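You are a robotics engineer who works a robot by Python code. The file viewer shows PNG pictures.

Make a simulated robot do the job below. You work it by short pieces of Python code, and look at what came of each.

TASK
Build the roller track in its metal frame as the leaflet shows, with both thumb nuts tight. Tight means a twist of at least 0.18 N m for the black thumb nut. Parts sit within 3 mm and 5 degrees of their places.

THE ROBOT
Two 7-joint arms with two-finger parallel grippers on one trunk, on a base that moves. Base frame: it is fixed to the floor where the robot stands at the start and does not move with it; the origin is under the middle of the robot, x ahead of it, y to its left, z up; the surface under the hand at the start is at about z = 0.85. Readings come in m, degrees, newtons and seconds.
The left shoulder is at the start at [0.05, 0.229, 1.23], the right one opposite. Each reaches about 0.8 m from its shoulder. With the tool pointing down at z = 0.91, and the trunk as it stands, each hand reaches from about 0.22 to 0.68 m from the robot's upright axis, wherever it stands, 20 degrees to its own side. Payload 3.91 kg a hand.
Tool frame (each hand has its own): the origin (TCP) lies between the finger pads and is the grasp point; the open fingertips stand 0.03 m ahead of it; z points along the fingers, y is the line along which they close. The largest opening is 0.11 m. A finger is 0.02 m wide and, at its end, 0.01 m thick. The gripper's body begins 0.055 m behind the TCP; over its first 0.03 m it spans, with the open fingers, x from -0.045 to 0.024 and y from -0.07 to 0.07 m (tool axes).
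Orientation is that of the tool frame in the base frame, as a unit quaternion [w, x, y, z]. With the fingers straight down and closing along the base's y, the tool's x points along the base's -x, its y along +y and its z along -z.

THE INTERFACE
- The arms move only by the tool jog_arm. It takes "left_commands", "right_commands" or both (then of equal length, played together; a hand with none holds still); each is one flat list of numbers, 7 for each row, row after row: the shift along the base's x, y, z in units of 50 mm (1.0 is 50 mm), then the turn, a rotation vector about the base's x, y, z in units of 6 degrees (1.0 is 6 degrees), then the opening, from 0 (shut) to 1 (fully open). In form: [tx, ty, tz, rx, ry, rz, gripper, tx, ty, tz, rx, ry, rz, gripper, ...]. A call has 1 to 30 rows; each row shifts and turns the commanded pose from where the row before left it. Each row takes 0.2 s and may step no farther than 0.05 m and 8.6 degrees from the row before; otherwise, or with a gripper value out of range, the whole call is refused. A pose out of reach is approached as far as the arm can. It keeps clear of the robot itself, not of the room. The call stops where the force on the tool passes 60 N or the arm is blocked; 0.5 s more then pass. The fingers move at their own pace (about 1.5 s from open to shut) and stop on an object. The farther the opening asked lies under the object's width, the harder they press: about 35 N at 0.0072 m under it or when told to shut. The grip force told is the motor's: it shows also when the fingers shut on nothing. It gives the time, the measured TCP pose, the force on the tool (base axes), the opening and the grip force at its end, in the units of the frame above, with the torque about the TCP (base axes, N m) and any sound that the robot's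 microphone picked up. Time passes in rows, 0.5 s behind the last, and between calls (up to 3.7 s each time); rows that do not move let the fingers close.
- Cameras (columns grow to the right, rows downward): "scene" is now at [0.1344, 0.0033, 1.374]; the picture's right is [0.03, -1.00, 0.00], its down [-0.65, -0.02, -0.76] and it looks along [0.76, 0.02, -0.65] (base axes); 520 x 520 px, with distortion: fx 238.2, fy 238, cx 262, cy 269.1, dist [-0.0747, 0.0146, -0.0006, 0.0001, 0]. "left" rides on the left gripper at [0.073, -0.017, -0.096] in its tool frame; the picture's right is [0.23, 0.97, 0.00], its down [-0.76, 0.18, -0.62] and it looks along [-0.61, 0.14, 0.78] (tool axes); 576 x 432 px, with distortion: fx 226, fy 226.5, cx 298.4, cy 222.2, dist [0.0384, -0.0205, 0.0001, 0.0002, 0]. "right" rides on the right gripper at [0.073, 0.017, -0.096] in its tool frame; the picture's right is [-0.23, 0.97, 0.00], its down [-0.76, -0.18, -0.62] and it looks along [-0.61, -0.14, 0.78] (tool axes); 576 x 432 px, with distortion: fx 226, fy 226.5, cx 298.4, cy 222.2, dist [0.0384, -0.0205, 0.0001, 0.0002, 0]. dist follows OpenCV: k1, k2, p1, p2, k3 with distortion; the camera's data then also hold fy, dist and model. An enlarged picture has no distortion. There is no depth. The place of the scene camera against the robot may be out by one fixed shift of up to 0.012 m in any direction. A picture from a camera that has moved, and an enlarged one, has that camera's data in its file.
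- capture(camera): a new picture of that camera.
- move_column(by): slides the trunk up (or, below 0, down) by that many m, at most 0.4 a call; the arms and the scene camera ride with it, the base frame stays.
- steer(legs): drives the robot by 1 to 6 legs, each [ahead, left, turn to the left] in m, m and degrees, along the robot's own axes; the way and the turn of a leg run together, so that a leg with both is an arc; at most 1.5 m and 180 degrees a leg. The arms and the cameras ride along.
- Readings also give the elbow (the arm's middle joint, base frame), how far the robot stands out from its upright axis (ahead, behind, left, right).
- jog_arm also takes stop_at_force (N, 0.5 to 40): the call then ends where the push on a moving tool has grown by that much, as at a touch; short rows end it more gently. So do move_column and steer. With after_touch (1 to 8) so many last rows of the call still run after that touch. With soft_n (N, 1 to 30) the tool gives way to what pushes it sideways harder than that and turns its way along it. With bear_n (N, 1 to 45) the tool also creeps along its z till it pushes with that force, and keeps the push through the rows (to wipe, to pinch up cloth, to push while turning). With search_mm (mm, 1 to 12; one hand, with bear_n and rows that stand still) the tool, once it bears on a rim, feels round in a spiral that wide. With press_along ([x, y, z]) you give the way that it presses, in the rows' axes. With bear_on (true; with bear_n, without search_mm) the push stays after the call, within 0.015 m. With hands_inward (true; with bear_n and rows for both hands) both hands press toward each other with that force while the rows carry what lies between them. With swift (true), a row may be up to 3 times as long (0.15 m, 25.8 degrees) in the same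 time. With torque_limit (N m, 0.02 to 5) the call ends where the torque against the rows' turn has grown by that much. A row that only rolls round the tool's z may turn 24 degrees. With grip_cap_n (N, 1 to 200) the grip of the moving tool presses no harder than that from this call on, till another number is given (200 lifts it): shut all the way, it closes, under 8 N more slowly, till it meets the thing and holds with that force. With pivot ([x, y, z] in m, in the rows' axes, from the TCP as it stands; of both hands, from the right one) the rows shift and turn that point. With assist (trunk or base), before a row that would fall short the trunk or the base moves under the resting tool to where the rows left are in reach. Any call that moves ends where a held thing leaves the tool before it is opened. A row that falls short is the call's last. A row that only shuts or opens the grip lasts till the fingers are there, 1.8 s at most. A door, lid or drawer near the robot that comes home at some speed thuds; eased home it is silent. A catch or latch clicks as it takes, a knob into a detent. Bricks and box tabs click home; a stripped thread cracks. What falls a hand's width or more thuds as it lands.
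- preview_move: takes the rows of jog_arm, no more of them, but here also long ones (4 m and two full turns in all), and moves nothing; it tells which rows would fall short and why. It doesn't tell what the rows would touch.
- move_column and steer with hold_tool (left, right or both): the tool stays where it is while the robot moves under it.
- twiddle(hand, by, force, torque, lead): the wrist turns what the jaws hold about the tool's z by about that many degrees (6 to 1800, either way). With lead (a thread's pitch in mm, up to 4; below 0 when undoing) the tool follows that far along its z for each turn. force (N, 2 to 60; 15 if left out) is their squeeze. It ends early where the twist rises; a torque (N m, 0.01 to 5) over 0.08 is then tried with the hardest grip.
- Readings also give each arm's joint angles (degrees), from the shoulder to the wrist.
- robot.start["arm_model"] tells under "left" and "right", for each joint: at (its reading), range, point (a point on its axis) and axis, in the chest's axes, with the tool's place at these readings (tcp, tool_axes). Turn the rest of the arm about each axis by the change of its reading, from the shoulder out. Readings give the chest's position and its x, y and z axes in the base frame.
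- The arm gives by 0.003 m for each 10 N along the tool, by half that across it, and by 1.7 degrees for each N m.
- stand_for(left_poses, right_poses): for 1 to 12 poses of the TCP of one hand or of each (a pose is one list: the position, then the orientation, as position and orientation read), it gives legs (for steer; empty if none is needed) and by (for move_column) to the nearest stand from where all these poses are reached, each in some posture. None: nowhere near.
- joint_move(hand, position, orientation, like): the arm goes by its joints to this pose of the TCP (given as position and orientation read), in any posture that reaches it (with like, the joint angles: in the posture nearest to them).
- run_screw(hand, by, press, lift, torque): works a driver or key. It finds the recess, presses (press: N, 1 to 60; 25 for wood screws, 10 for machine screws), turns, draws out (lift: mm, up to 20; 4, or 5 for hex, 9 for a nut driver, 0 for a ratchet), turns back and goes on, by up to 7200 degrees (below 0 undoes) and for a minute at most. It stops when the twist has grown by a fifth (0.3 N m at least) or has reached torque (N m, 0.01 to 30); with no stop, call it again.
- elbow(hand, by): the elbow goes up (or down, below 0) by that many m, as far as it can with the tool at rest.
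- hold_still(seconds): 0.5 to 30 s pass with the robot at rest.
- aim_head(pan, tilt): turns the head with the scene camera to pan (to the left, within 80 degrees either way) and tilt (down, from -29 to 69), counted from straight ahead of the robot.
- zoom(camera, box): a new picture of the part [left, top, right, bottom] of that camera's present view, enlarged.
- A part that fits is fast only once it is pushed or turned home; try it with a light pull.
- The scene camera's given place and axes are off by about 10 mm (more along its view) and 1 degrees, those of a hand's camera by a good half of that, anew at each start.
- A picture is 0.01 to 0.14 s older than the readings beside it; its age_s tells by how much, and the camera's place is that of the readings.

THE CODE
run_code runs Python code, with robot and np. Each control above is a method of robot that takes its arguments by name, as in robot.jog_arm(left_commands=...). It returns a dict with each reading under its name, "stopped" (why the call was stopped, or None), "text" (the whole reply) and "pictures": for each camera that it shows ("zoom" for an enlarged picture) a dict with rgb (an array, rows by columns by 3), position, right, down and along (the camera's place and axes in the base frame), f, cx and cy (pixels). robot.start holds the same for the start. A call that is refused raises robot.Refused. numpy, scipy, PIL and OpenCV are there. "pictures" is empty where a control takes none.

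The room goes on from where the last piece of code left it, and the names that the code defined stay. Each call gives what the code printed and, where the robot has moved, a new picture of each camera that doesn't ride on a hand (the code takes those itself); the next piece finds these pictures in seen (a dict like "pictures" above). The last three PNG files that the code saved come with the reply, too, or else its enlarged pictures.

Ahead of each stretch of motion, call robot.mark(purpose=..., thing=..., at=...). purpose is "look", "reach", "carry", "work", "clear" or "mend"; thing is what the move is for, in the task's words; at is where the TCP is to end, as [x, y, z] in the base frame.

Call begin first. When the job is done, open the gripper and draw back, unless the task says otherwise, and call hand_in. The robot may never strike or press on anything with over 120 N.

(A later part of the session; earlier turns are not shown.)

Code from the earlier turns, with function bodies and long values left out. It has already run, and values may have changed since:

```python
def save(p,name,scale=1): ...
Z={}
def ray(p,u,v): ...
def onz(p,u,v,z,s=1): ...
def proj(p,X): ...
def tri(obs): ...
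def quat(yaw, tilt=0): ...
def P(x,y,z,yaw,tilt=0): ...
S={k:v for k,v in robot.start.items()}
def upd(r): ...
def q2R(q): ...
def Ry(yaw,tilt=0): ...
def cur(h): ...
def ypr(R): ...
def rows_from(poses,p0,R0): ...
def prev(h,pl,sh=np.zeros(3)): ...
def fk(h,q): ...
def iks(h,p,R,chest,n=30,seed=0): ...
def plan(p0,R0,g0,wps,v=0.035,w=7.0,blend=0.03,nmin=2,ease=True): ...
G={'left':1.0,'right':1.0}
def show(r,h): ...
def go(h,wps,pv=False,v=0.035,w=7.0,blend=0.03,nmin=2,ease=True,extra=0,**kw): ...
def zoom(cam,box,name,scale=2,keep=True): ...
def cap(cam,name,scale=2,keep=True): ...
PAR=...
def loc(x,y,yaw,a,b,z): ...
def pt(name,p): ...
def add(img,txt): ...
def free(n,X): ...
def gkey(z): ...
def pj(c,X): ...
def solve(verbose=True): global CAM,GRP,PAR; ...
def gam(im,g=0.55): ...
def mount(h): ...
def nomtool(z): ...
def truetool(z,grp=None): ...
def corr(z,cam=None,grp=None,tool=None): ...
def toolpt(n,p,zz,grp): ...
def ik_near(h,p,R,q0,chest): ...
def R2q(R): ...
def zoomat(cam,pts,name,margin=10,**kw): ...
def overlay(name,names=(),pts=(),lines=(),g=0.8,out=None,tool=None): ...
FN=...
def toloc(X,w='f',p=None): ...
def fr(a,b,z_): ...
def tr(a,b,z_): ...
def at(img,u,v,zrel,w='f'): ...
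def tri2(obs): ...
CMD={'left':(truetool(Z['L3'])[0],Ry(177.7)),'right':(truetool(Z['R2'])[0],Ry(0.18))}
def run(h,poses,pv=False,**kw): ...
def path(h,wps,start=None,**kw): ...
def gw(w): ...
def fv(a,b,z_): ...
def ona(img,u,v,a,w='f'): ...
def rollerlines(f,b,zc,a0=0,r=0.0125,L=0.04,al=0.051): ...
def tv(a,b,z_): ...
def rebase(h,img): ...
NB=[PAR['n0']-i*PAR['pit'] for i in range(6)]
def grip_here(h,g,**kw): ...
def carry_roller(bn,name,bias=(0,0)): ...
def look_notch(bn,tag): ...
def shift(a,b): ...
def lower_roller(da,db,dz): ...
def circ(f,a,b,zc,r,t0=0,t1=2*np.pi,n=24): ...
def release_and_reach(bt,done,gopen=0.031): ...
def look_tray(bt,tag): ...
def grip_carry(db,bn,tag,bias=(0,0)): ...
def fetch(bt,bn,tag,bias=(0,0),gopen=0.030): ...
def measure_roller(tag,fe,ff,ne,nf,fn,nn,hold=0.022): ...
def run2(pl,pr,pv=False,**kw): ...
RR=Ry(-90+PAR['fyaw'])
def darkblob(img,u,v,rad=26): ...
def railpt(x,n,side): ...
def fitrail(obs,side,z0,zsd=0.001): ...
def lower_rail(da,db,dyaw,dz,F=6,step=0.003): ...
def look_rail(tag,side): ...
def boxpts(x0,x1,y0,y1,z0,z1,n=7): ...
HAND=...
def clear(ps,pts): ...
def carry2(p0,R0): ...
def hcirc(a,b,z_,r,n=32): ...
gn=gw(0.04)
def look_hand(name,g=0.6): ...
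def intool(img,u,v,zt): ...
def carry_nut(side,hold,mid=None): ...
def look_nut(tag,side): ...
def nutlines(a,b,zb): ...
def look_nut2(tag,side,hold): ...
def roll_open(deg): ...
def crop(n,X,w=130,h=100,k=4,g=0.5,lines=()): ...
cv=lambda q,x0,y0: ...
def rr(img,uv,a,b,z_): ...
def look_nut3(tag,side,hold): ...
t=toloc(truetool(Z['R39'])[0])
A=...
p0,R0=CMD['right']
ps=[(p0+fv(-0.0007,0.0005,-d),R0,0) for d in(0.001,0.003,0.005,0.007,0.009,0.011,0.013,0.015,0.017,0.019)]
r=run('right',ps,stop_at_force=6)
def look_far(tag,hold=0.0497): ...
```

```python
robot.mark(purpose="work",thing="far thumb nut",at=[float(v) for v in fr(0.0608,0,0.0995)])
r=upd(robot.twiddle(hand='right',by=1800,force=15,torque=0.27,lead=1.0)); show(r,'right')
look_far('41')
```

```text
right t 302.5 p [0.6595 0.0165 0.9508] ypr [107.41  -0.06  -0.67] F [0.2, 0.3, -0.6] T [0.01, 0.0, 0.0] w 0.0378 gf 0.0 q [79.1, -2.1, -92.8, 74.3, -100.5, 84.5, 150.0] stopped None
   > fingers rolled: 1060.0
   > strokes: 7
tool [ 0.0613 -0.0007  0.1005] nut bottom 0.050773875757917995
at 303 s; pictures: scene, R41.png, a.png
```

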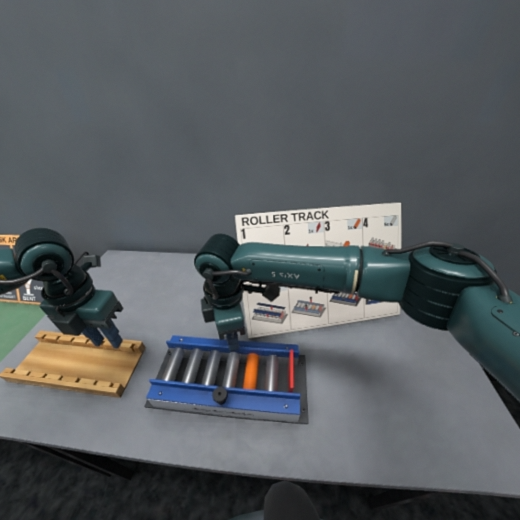

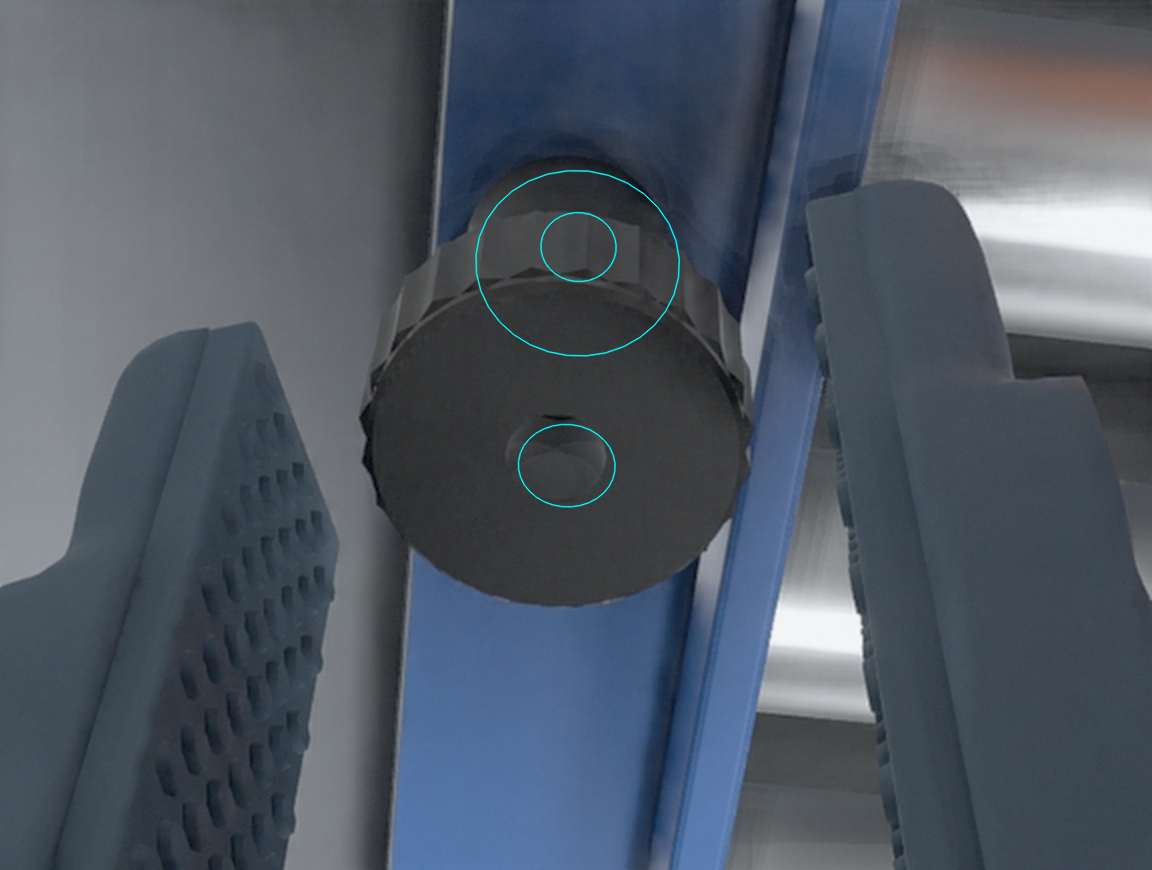

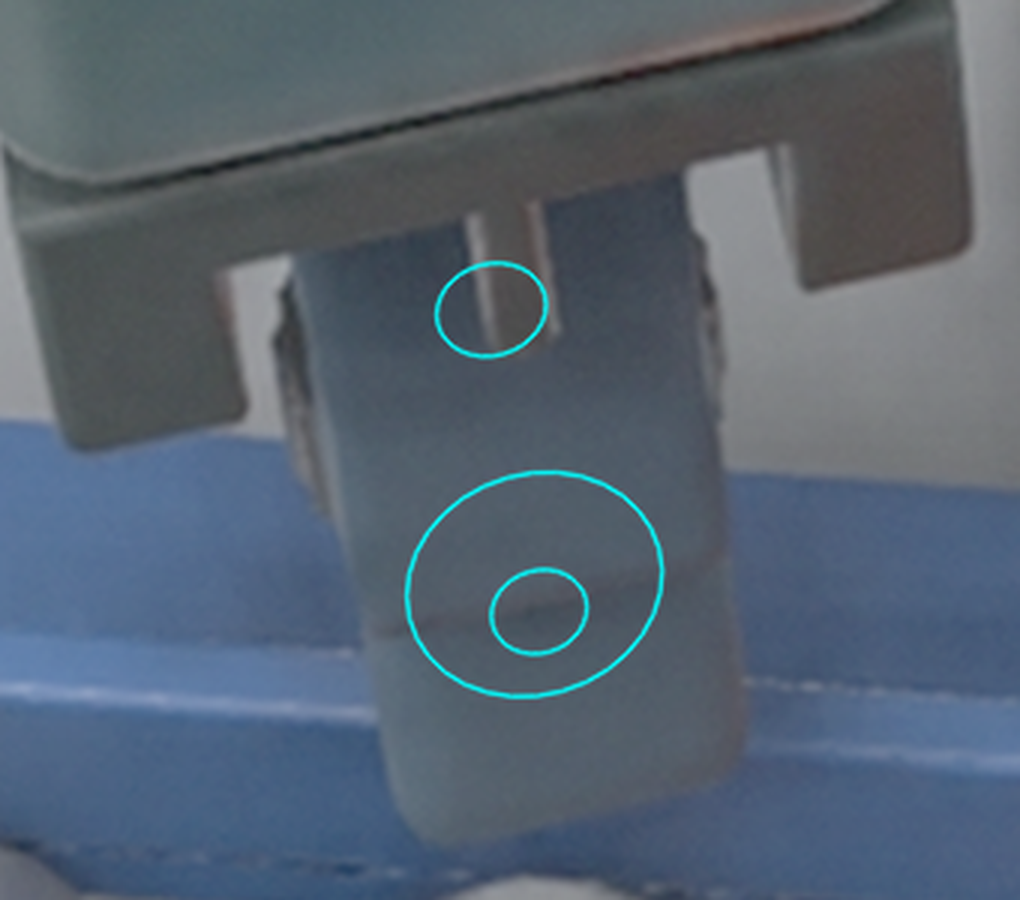

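```python
r=roll_open(-160); e=toloc(cur('right')[0]); print(e); assert not r['stopped'] and np.hypot(e[0]-0.0608,e[1])<0.003
r=upd(robot.twiddle(hand='right',by=1080,force=15,torque=0.27,lead=1.0)); show(r,'right')
look_far('42')
```

```text
right t 304.5 p [0.6583 0.0163 0.9517] ypr [-92.43   0.26   0.89] F [-0.4, 1.0, 0.1] T [-0.01, 0.0, 0.01] w 0.0378 gf 0.2 q [83.1, -2.3, -98.1, 74.9, -95.5, 80.2, -9.2] stopped None
   > right joints allow a turn about the tool's z of: [180.0, -160.0]
[0.0602 0.0002 0.1015]
right t 347.4 p [0.6592 0.0159 0.9491] ypr [-115.99    0.52    0.46] F [0.4, 0.3, 0.2] T [-0.03, -0.01, 0.02] w 0.0392 gf 0.1 q [82.4, -2.2, -97.4, 74.4, -95.9, 80.7, 13.7] stopped the twist at the wrist rose to the torque asked for
   > fingers rolled: 407.0
   > strokes: 6
   > stopped: the twist at the wrist rose to the torque asked for
tool [ 0.0605 -0.001   0.099 ] nut bottom 0.04927653957939012
at 347 s; pictures: scene, R42.png, a.png
```

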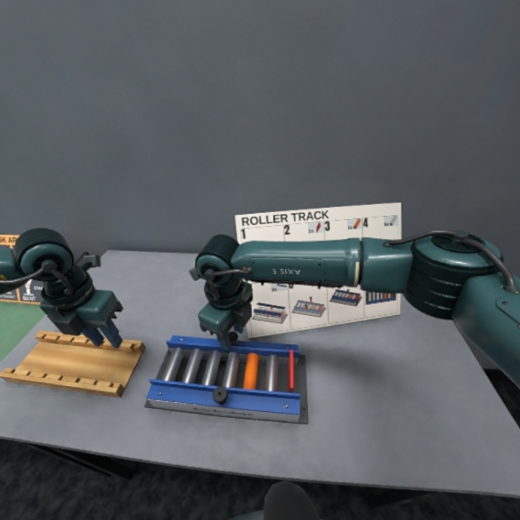

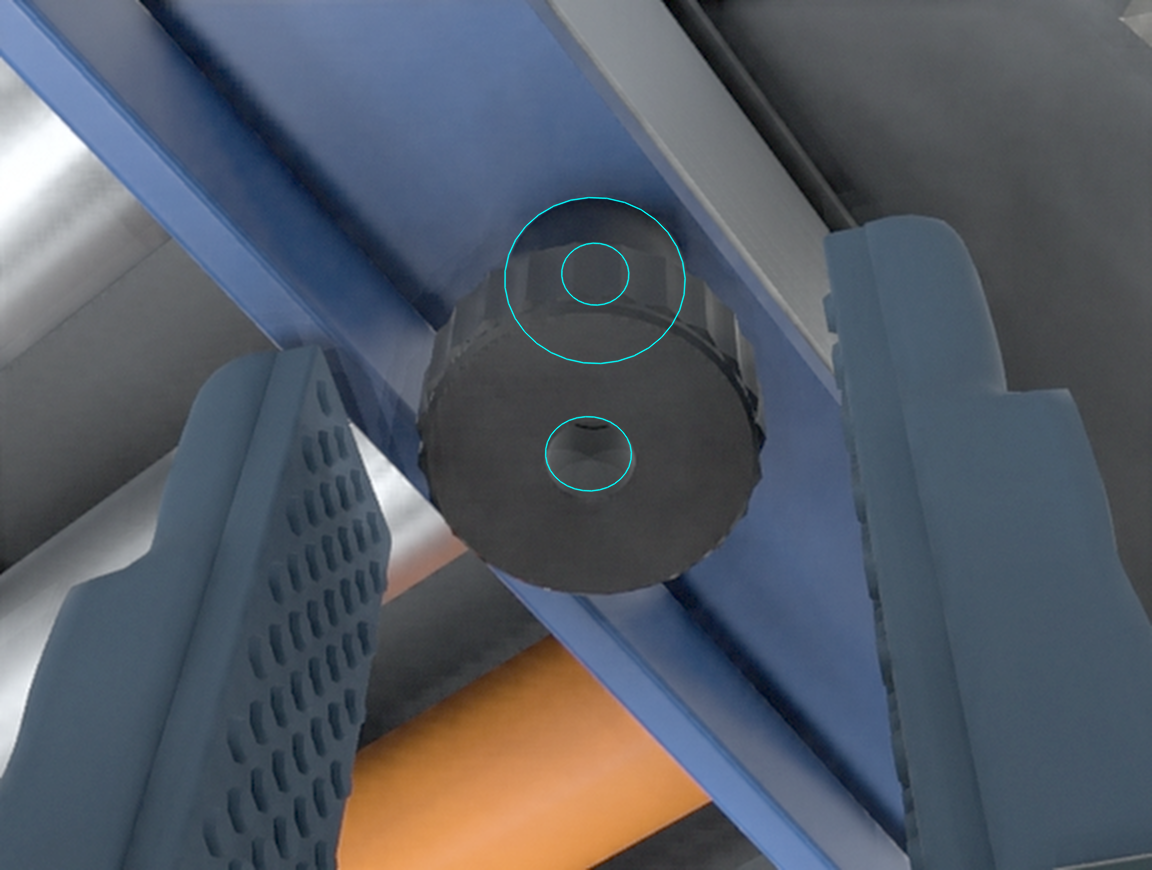

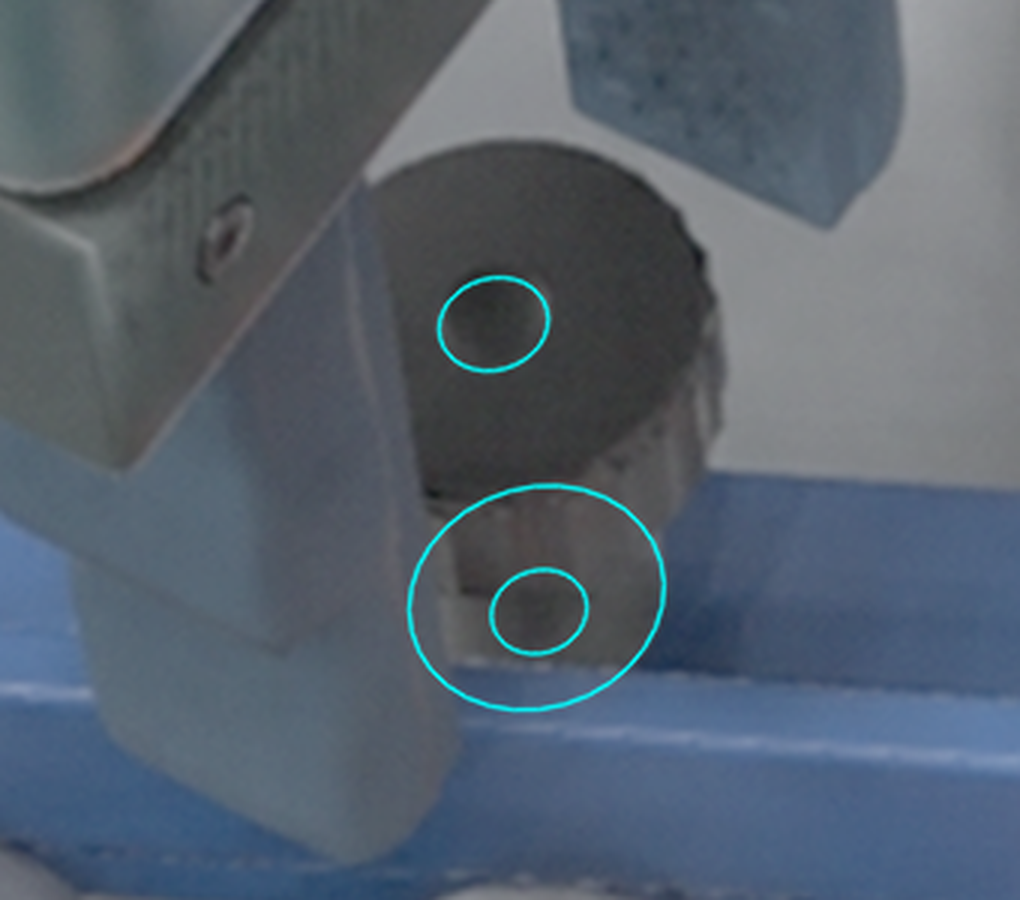

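```python
CMD['right']=cur('right'); G['right']=S['right_gripper_width']/0.11; p0,R0=CMD['right']
end=fr(-0.03,-0.27,0.22); Re=Ry(ypr(R0)[0])
pr=path('right',[(p0+[0,0,0.02],R0,gn)],v=0.012,ease=False)
pr+=path('right',[(p0+[-0.004,0,0.06],Re,0.6),(end,Re,1.0)],start=pr[-1],v=0.038,blend=0.03)
pl=[(CMD['left'][0],CMD['left'][1],1.0)]
print(clear(pr,HAND)); run2(pl,pr,pv=True)
robot.mark(purpose="clear",thing="roller track",at=[float(v) for v in end])
r=run2(pl,pr)
zoomat('scene',[fr(a,b,0.05) for a in(-0.08,0.08) for b in(-0.16,0.16)],'S43',margin=3)
ln=[]
for side in(-1,1):
    x0=np.array([side*0.0608,0,PAR['zw']+0.004,0,0,0]); ln+=[(railpt(x0,a,side),railpt(x0,b,side)) for a,b in[('foL','foR'),('tiL','tiR'),('foL','fbL'),('foR','fbR')]]
    ln+=hcirc(side*0.0608,0,0.0483+0.0293,0.0033)
ln+=[(fr(-0.03,b,0.0523),fr(0.04,b,0.0523)) for b in NB]+[(fr(-0.0384,-0.1278,0.0788),fr(0.0384,-0.1278,0.0788))]
overlay('S43',lines=ln,out='S43o')
zoomat('left',[fr(a,b,0.045) for a in(-0.075,0.075) for b in(-0.05,0.15)],'L43',margin=3)
print('leaflet',pj(corr(Z['S43']),pt('leafL',PAR)),'tray',pj(corr(Z['S43']),pt('tt.FR',PAR)))
```

```text
(np.float64(0.051829365509025206), 0)
13 rows every row is in reach
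left t 350.5 p [0.6084 0.2538 0.9906] ypr [177.59  -0.    -0.11] F [0.5, -0.4, -0.5] T [0.0, -0.02, 0.04] w 0.1098 gf 0.1 q [65.6, 71.5, -71.5, 115.7, -98.9, 89.1, 40.4] stopped None
   > left joints allow a turn about the tool's z of: [210.0, -130.0]
   > right joints allow a turn about the tool's z of: [160.0, -180.0]
   meas-cmd [0.7 0.5 0.3]
right t 350.5 p [ 0.5569 -0.2508  1.0727] ypr [-116.09   -0.04   -0.16] F [-0.7, 0.0, 0.3] T [0.05, 0.0, -0.01] w 0.1079 gf 0.1 q [93.7, 53.0, -87.4, 129.5, -84.6, 92.9, 12.9] stopped None
   > left joints allow a turn about the tool's z of: [210.0, -130.0]
   > right joints allow a turn about the tool's z of: [160.0, -180.0]
   meas-cmd [-0.2 -0.8  2.5]

leaflet [675.2698 283.5238] tray [ 81.0507 309.5245]
at 350 s; pictures: scene, S43.png, S43o.png, L43.png
```

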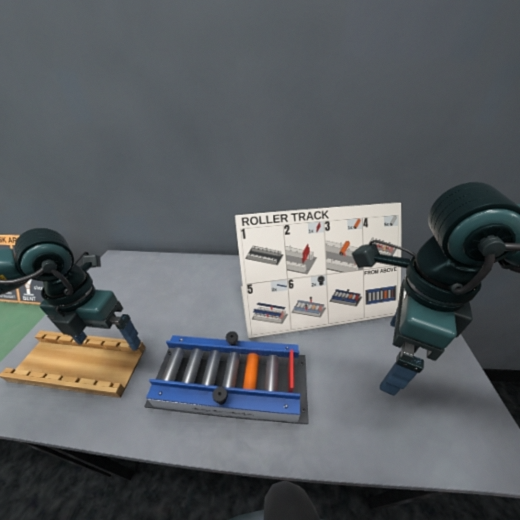

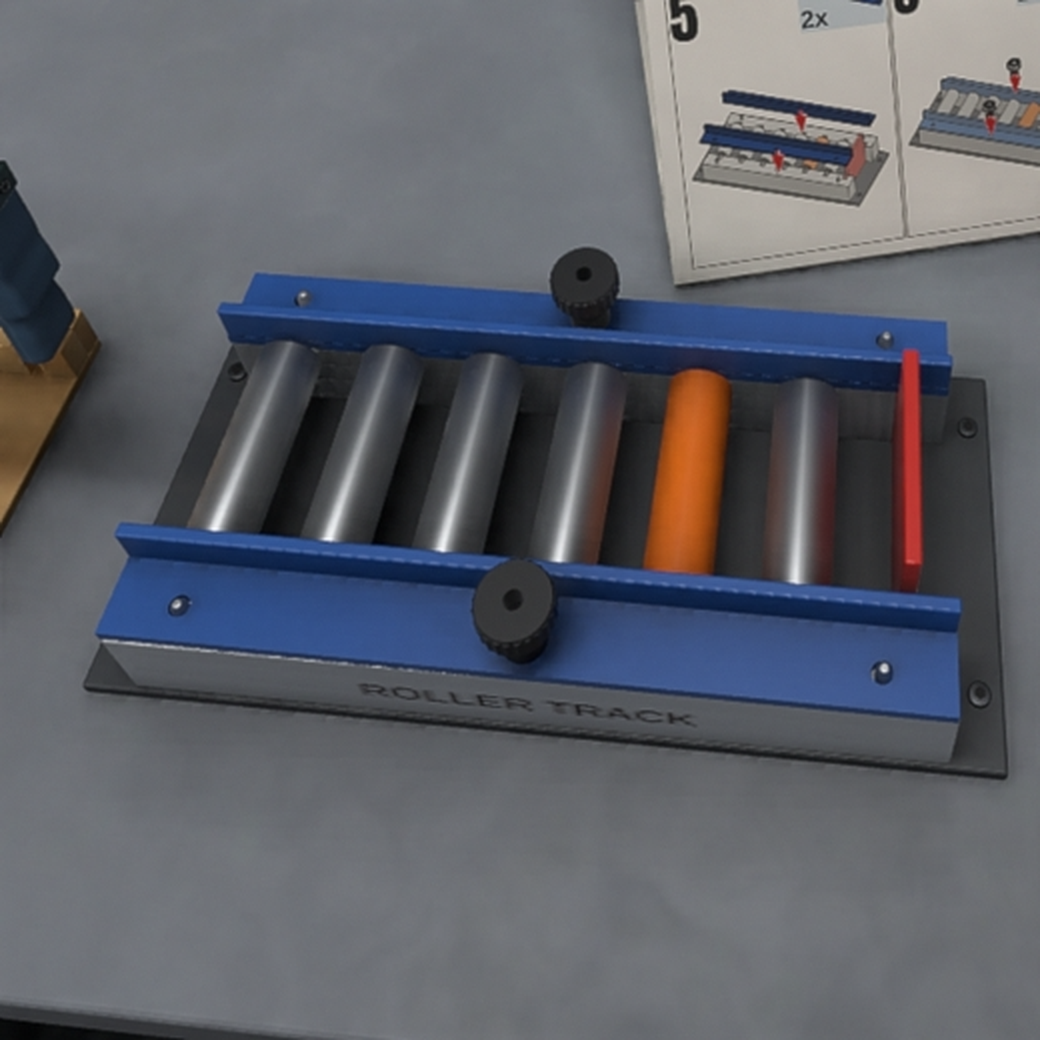

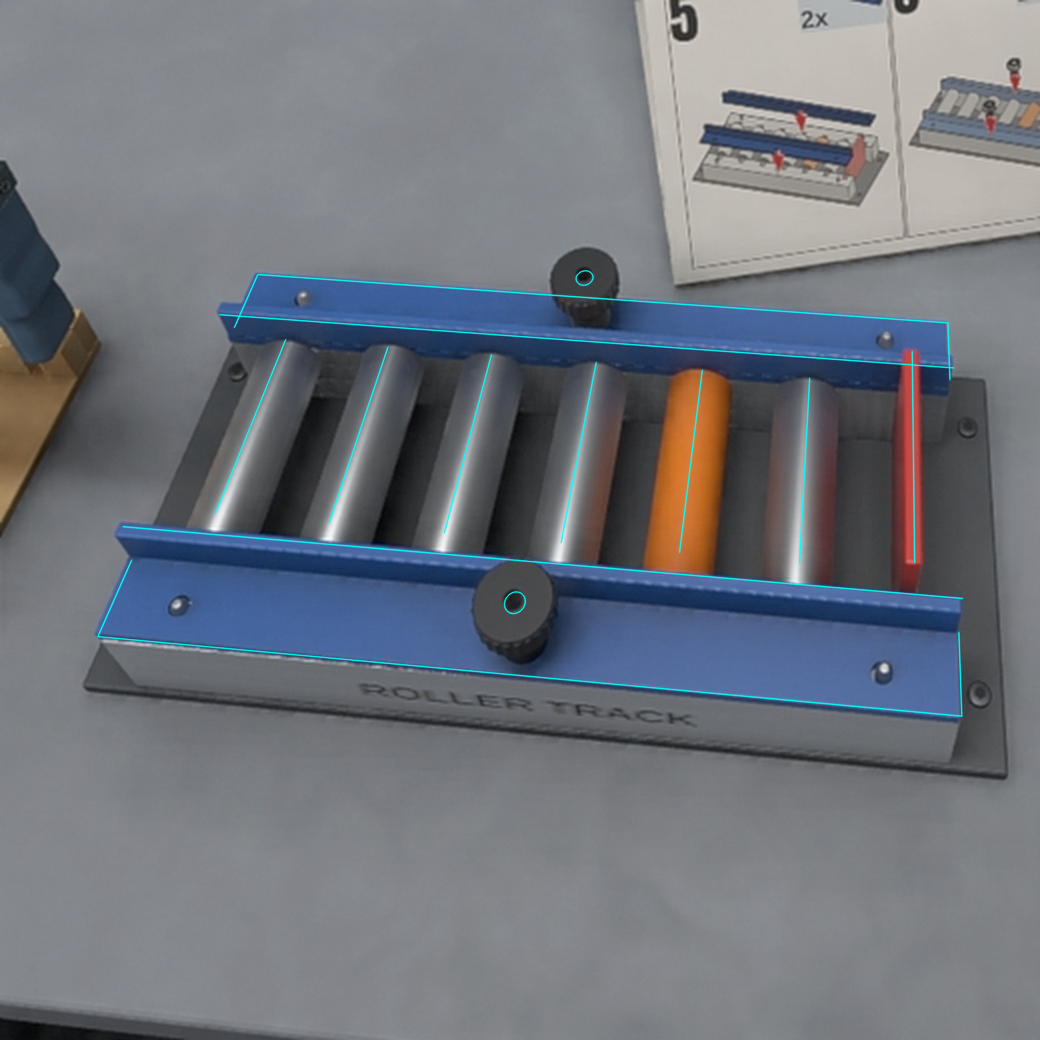

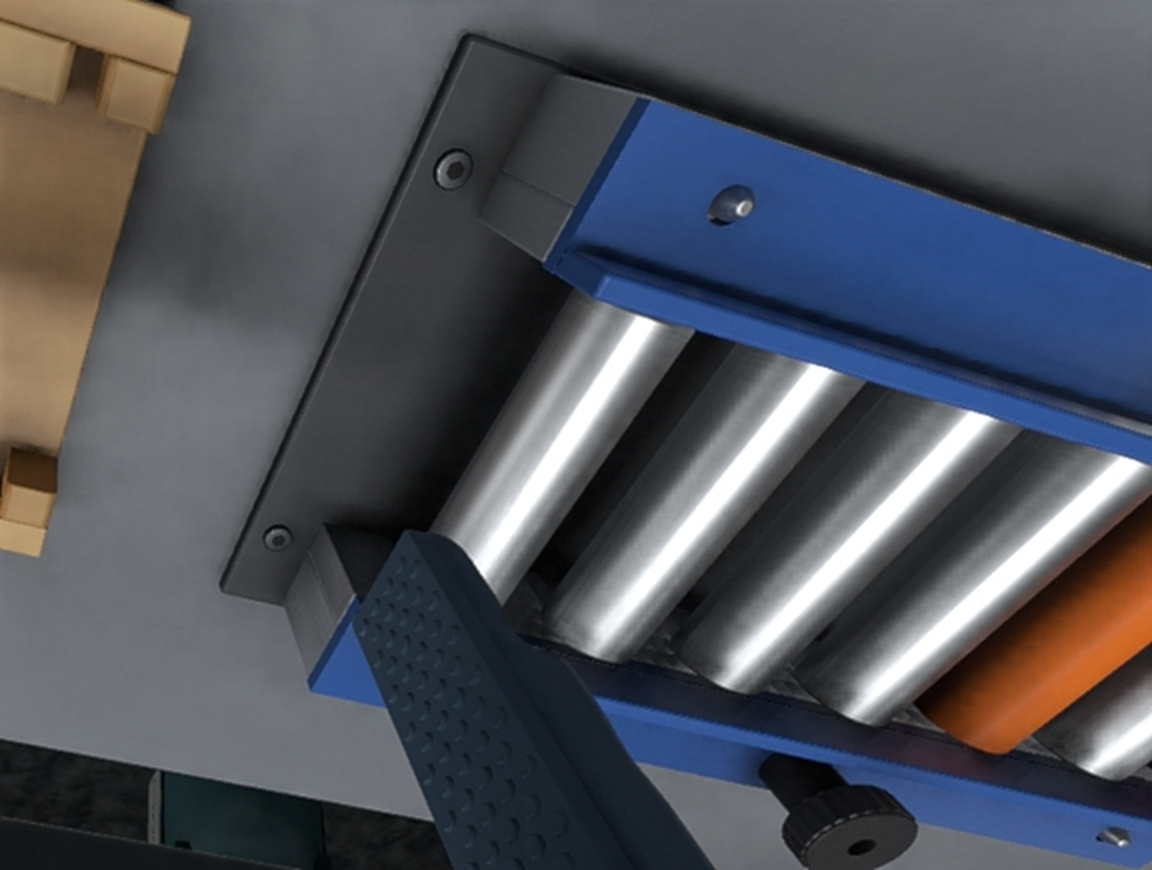

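```python
p0,R0=CMD['left']; e=p0+[-0.04,0.05,0.08]
robot.mark(purpose="clear",thing="roller track",at=[float(v) for v in e])
r=run('left',path('left',[(e,R0,1.0)],v=0.03))
zoomat('scene',[fr(a,b,0.05) for a in(-0.08,0.08) for b in(-0.16,0.16)],'S44',margin=3); print(shift('S43','S44')[0])
```

```text
left t 351.9 p [0.5672 0.303  1.0714] ypr [177.48   0.11  -0.12] F [-0.1, -0.9, 0.3] T [-0.01, 0.0, -0.01] w 0.1098 gf 0.1 q [71.2, 84.5, -64.2, 121.0, -88.0, 97.0, 33.6] stopped None
   > left joints allow a turn about the tool's z of: [200.0, -130.0]
   meas-cmd mm [-0.5 -0.3  1.1] deg [ 0.11 -0.12 -0.2 ] chest z 1.2313
((-0.022832080992543524, -0.030245007999724294), 0.874946760745369)
at 352 s; pictures: scene, S44.png
```

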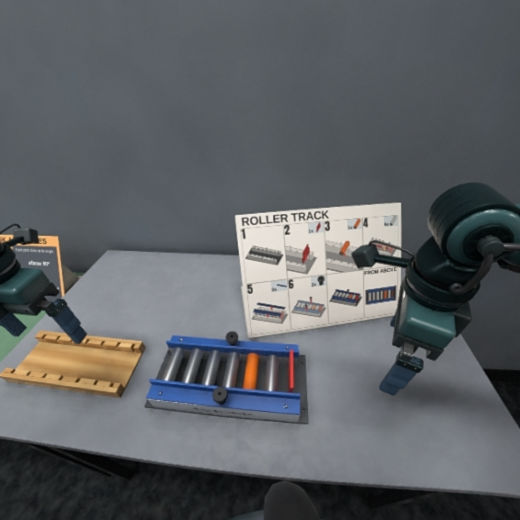

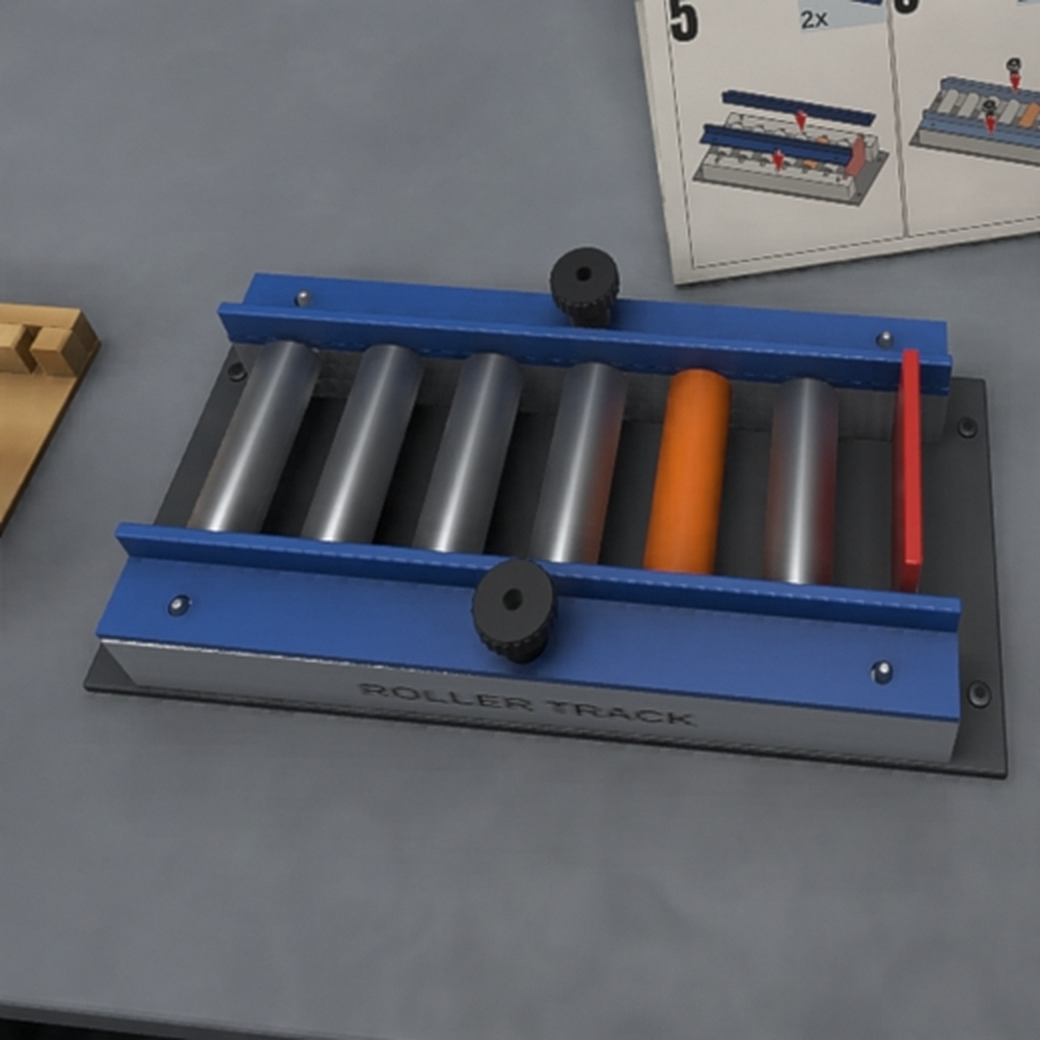

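Request:
hand_in()

```text
Handed in.
```

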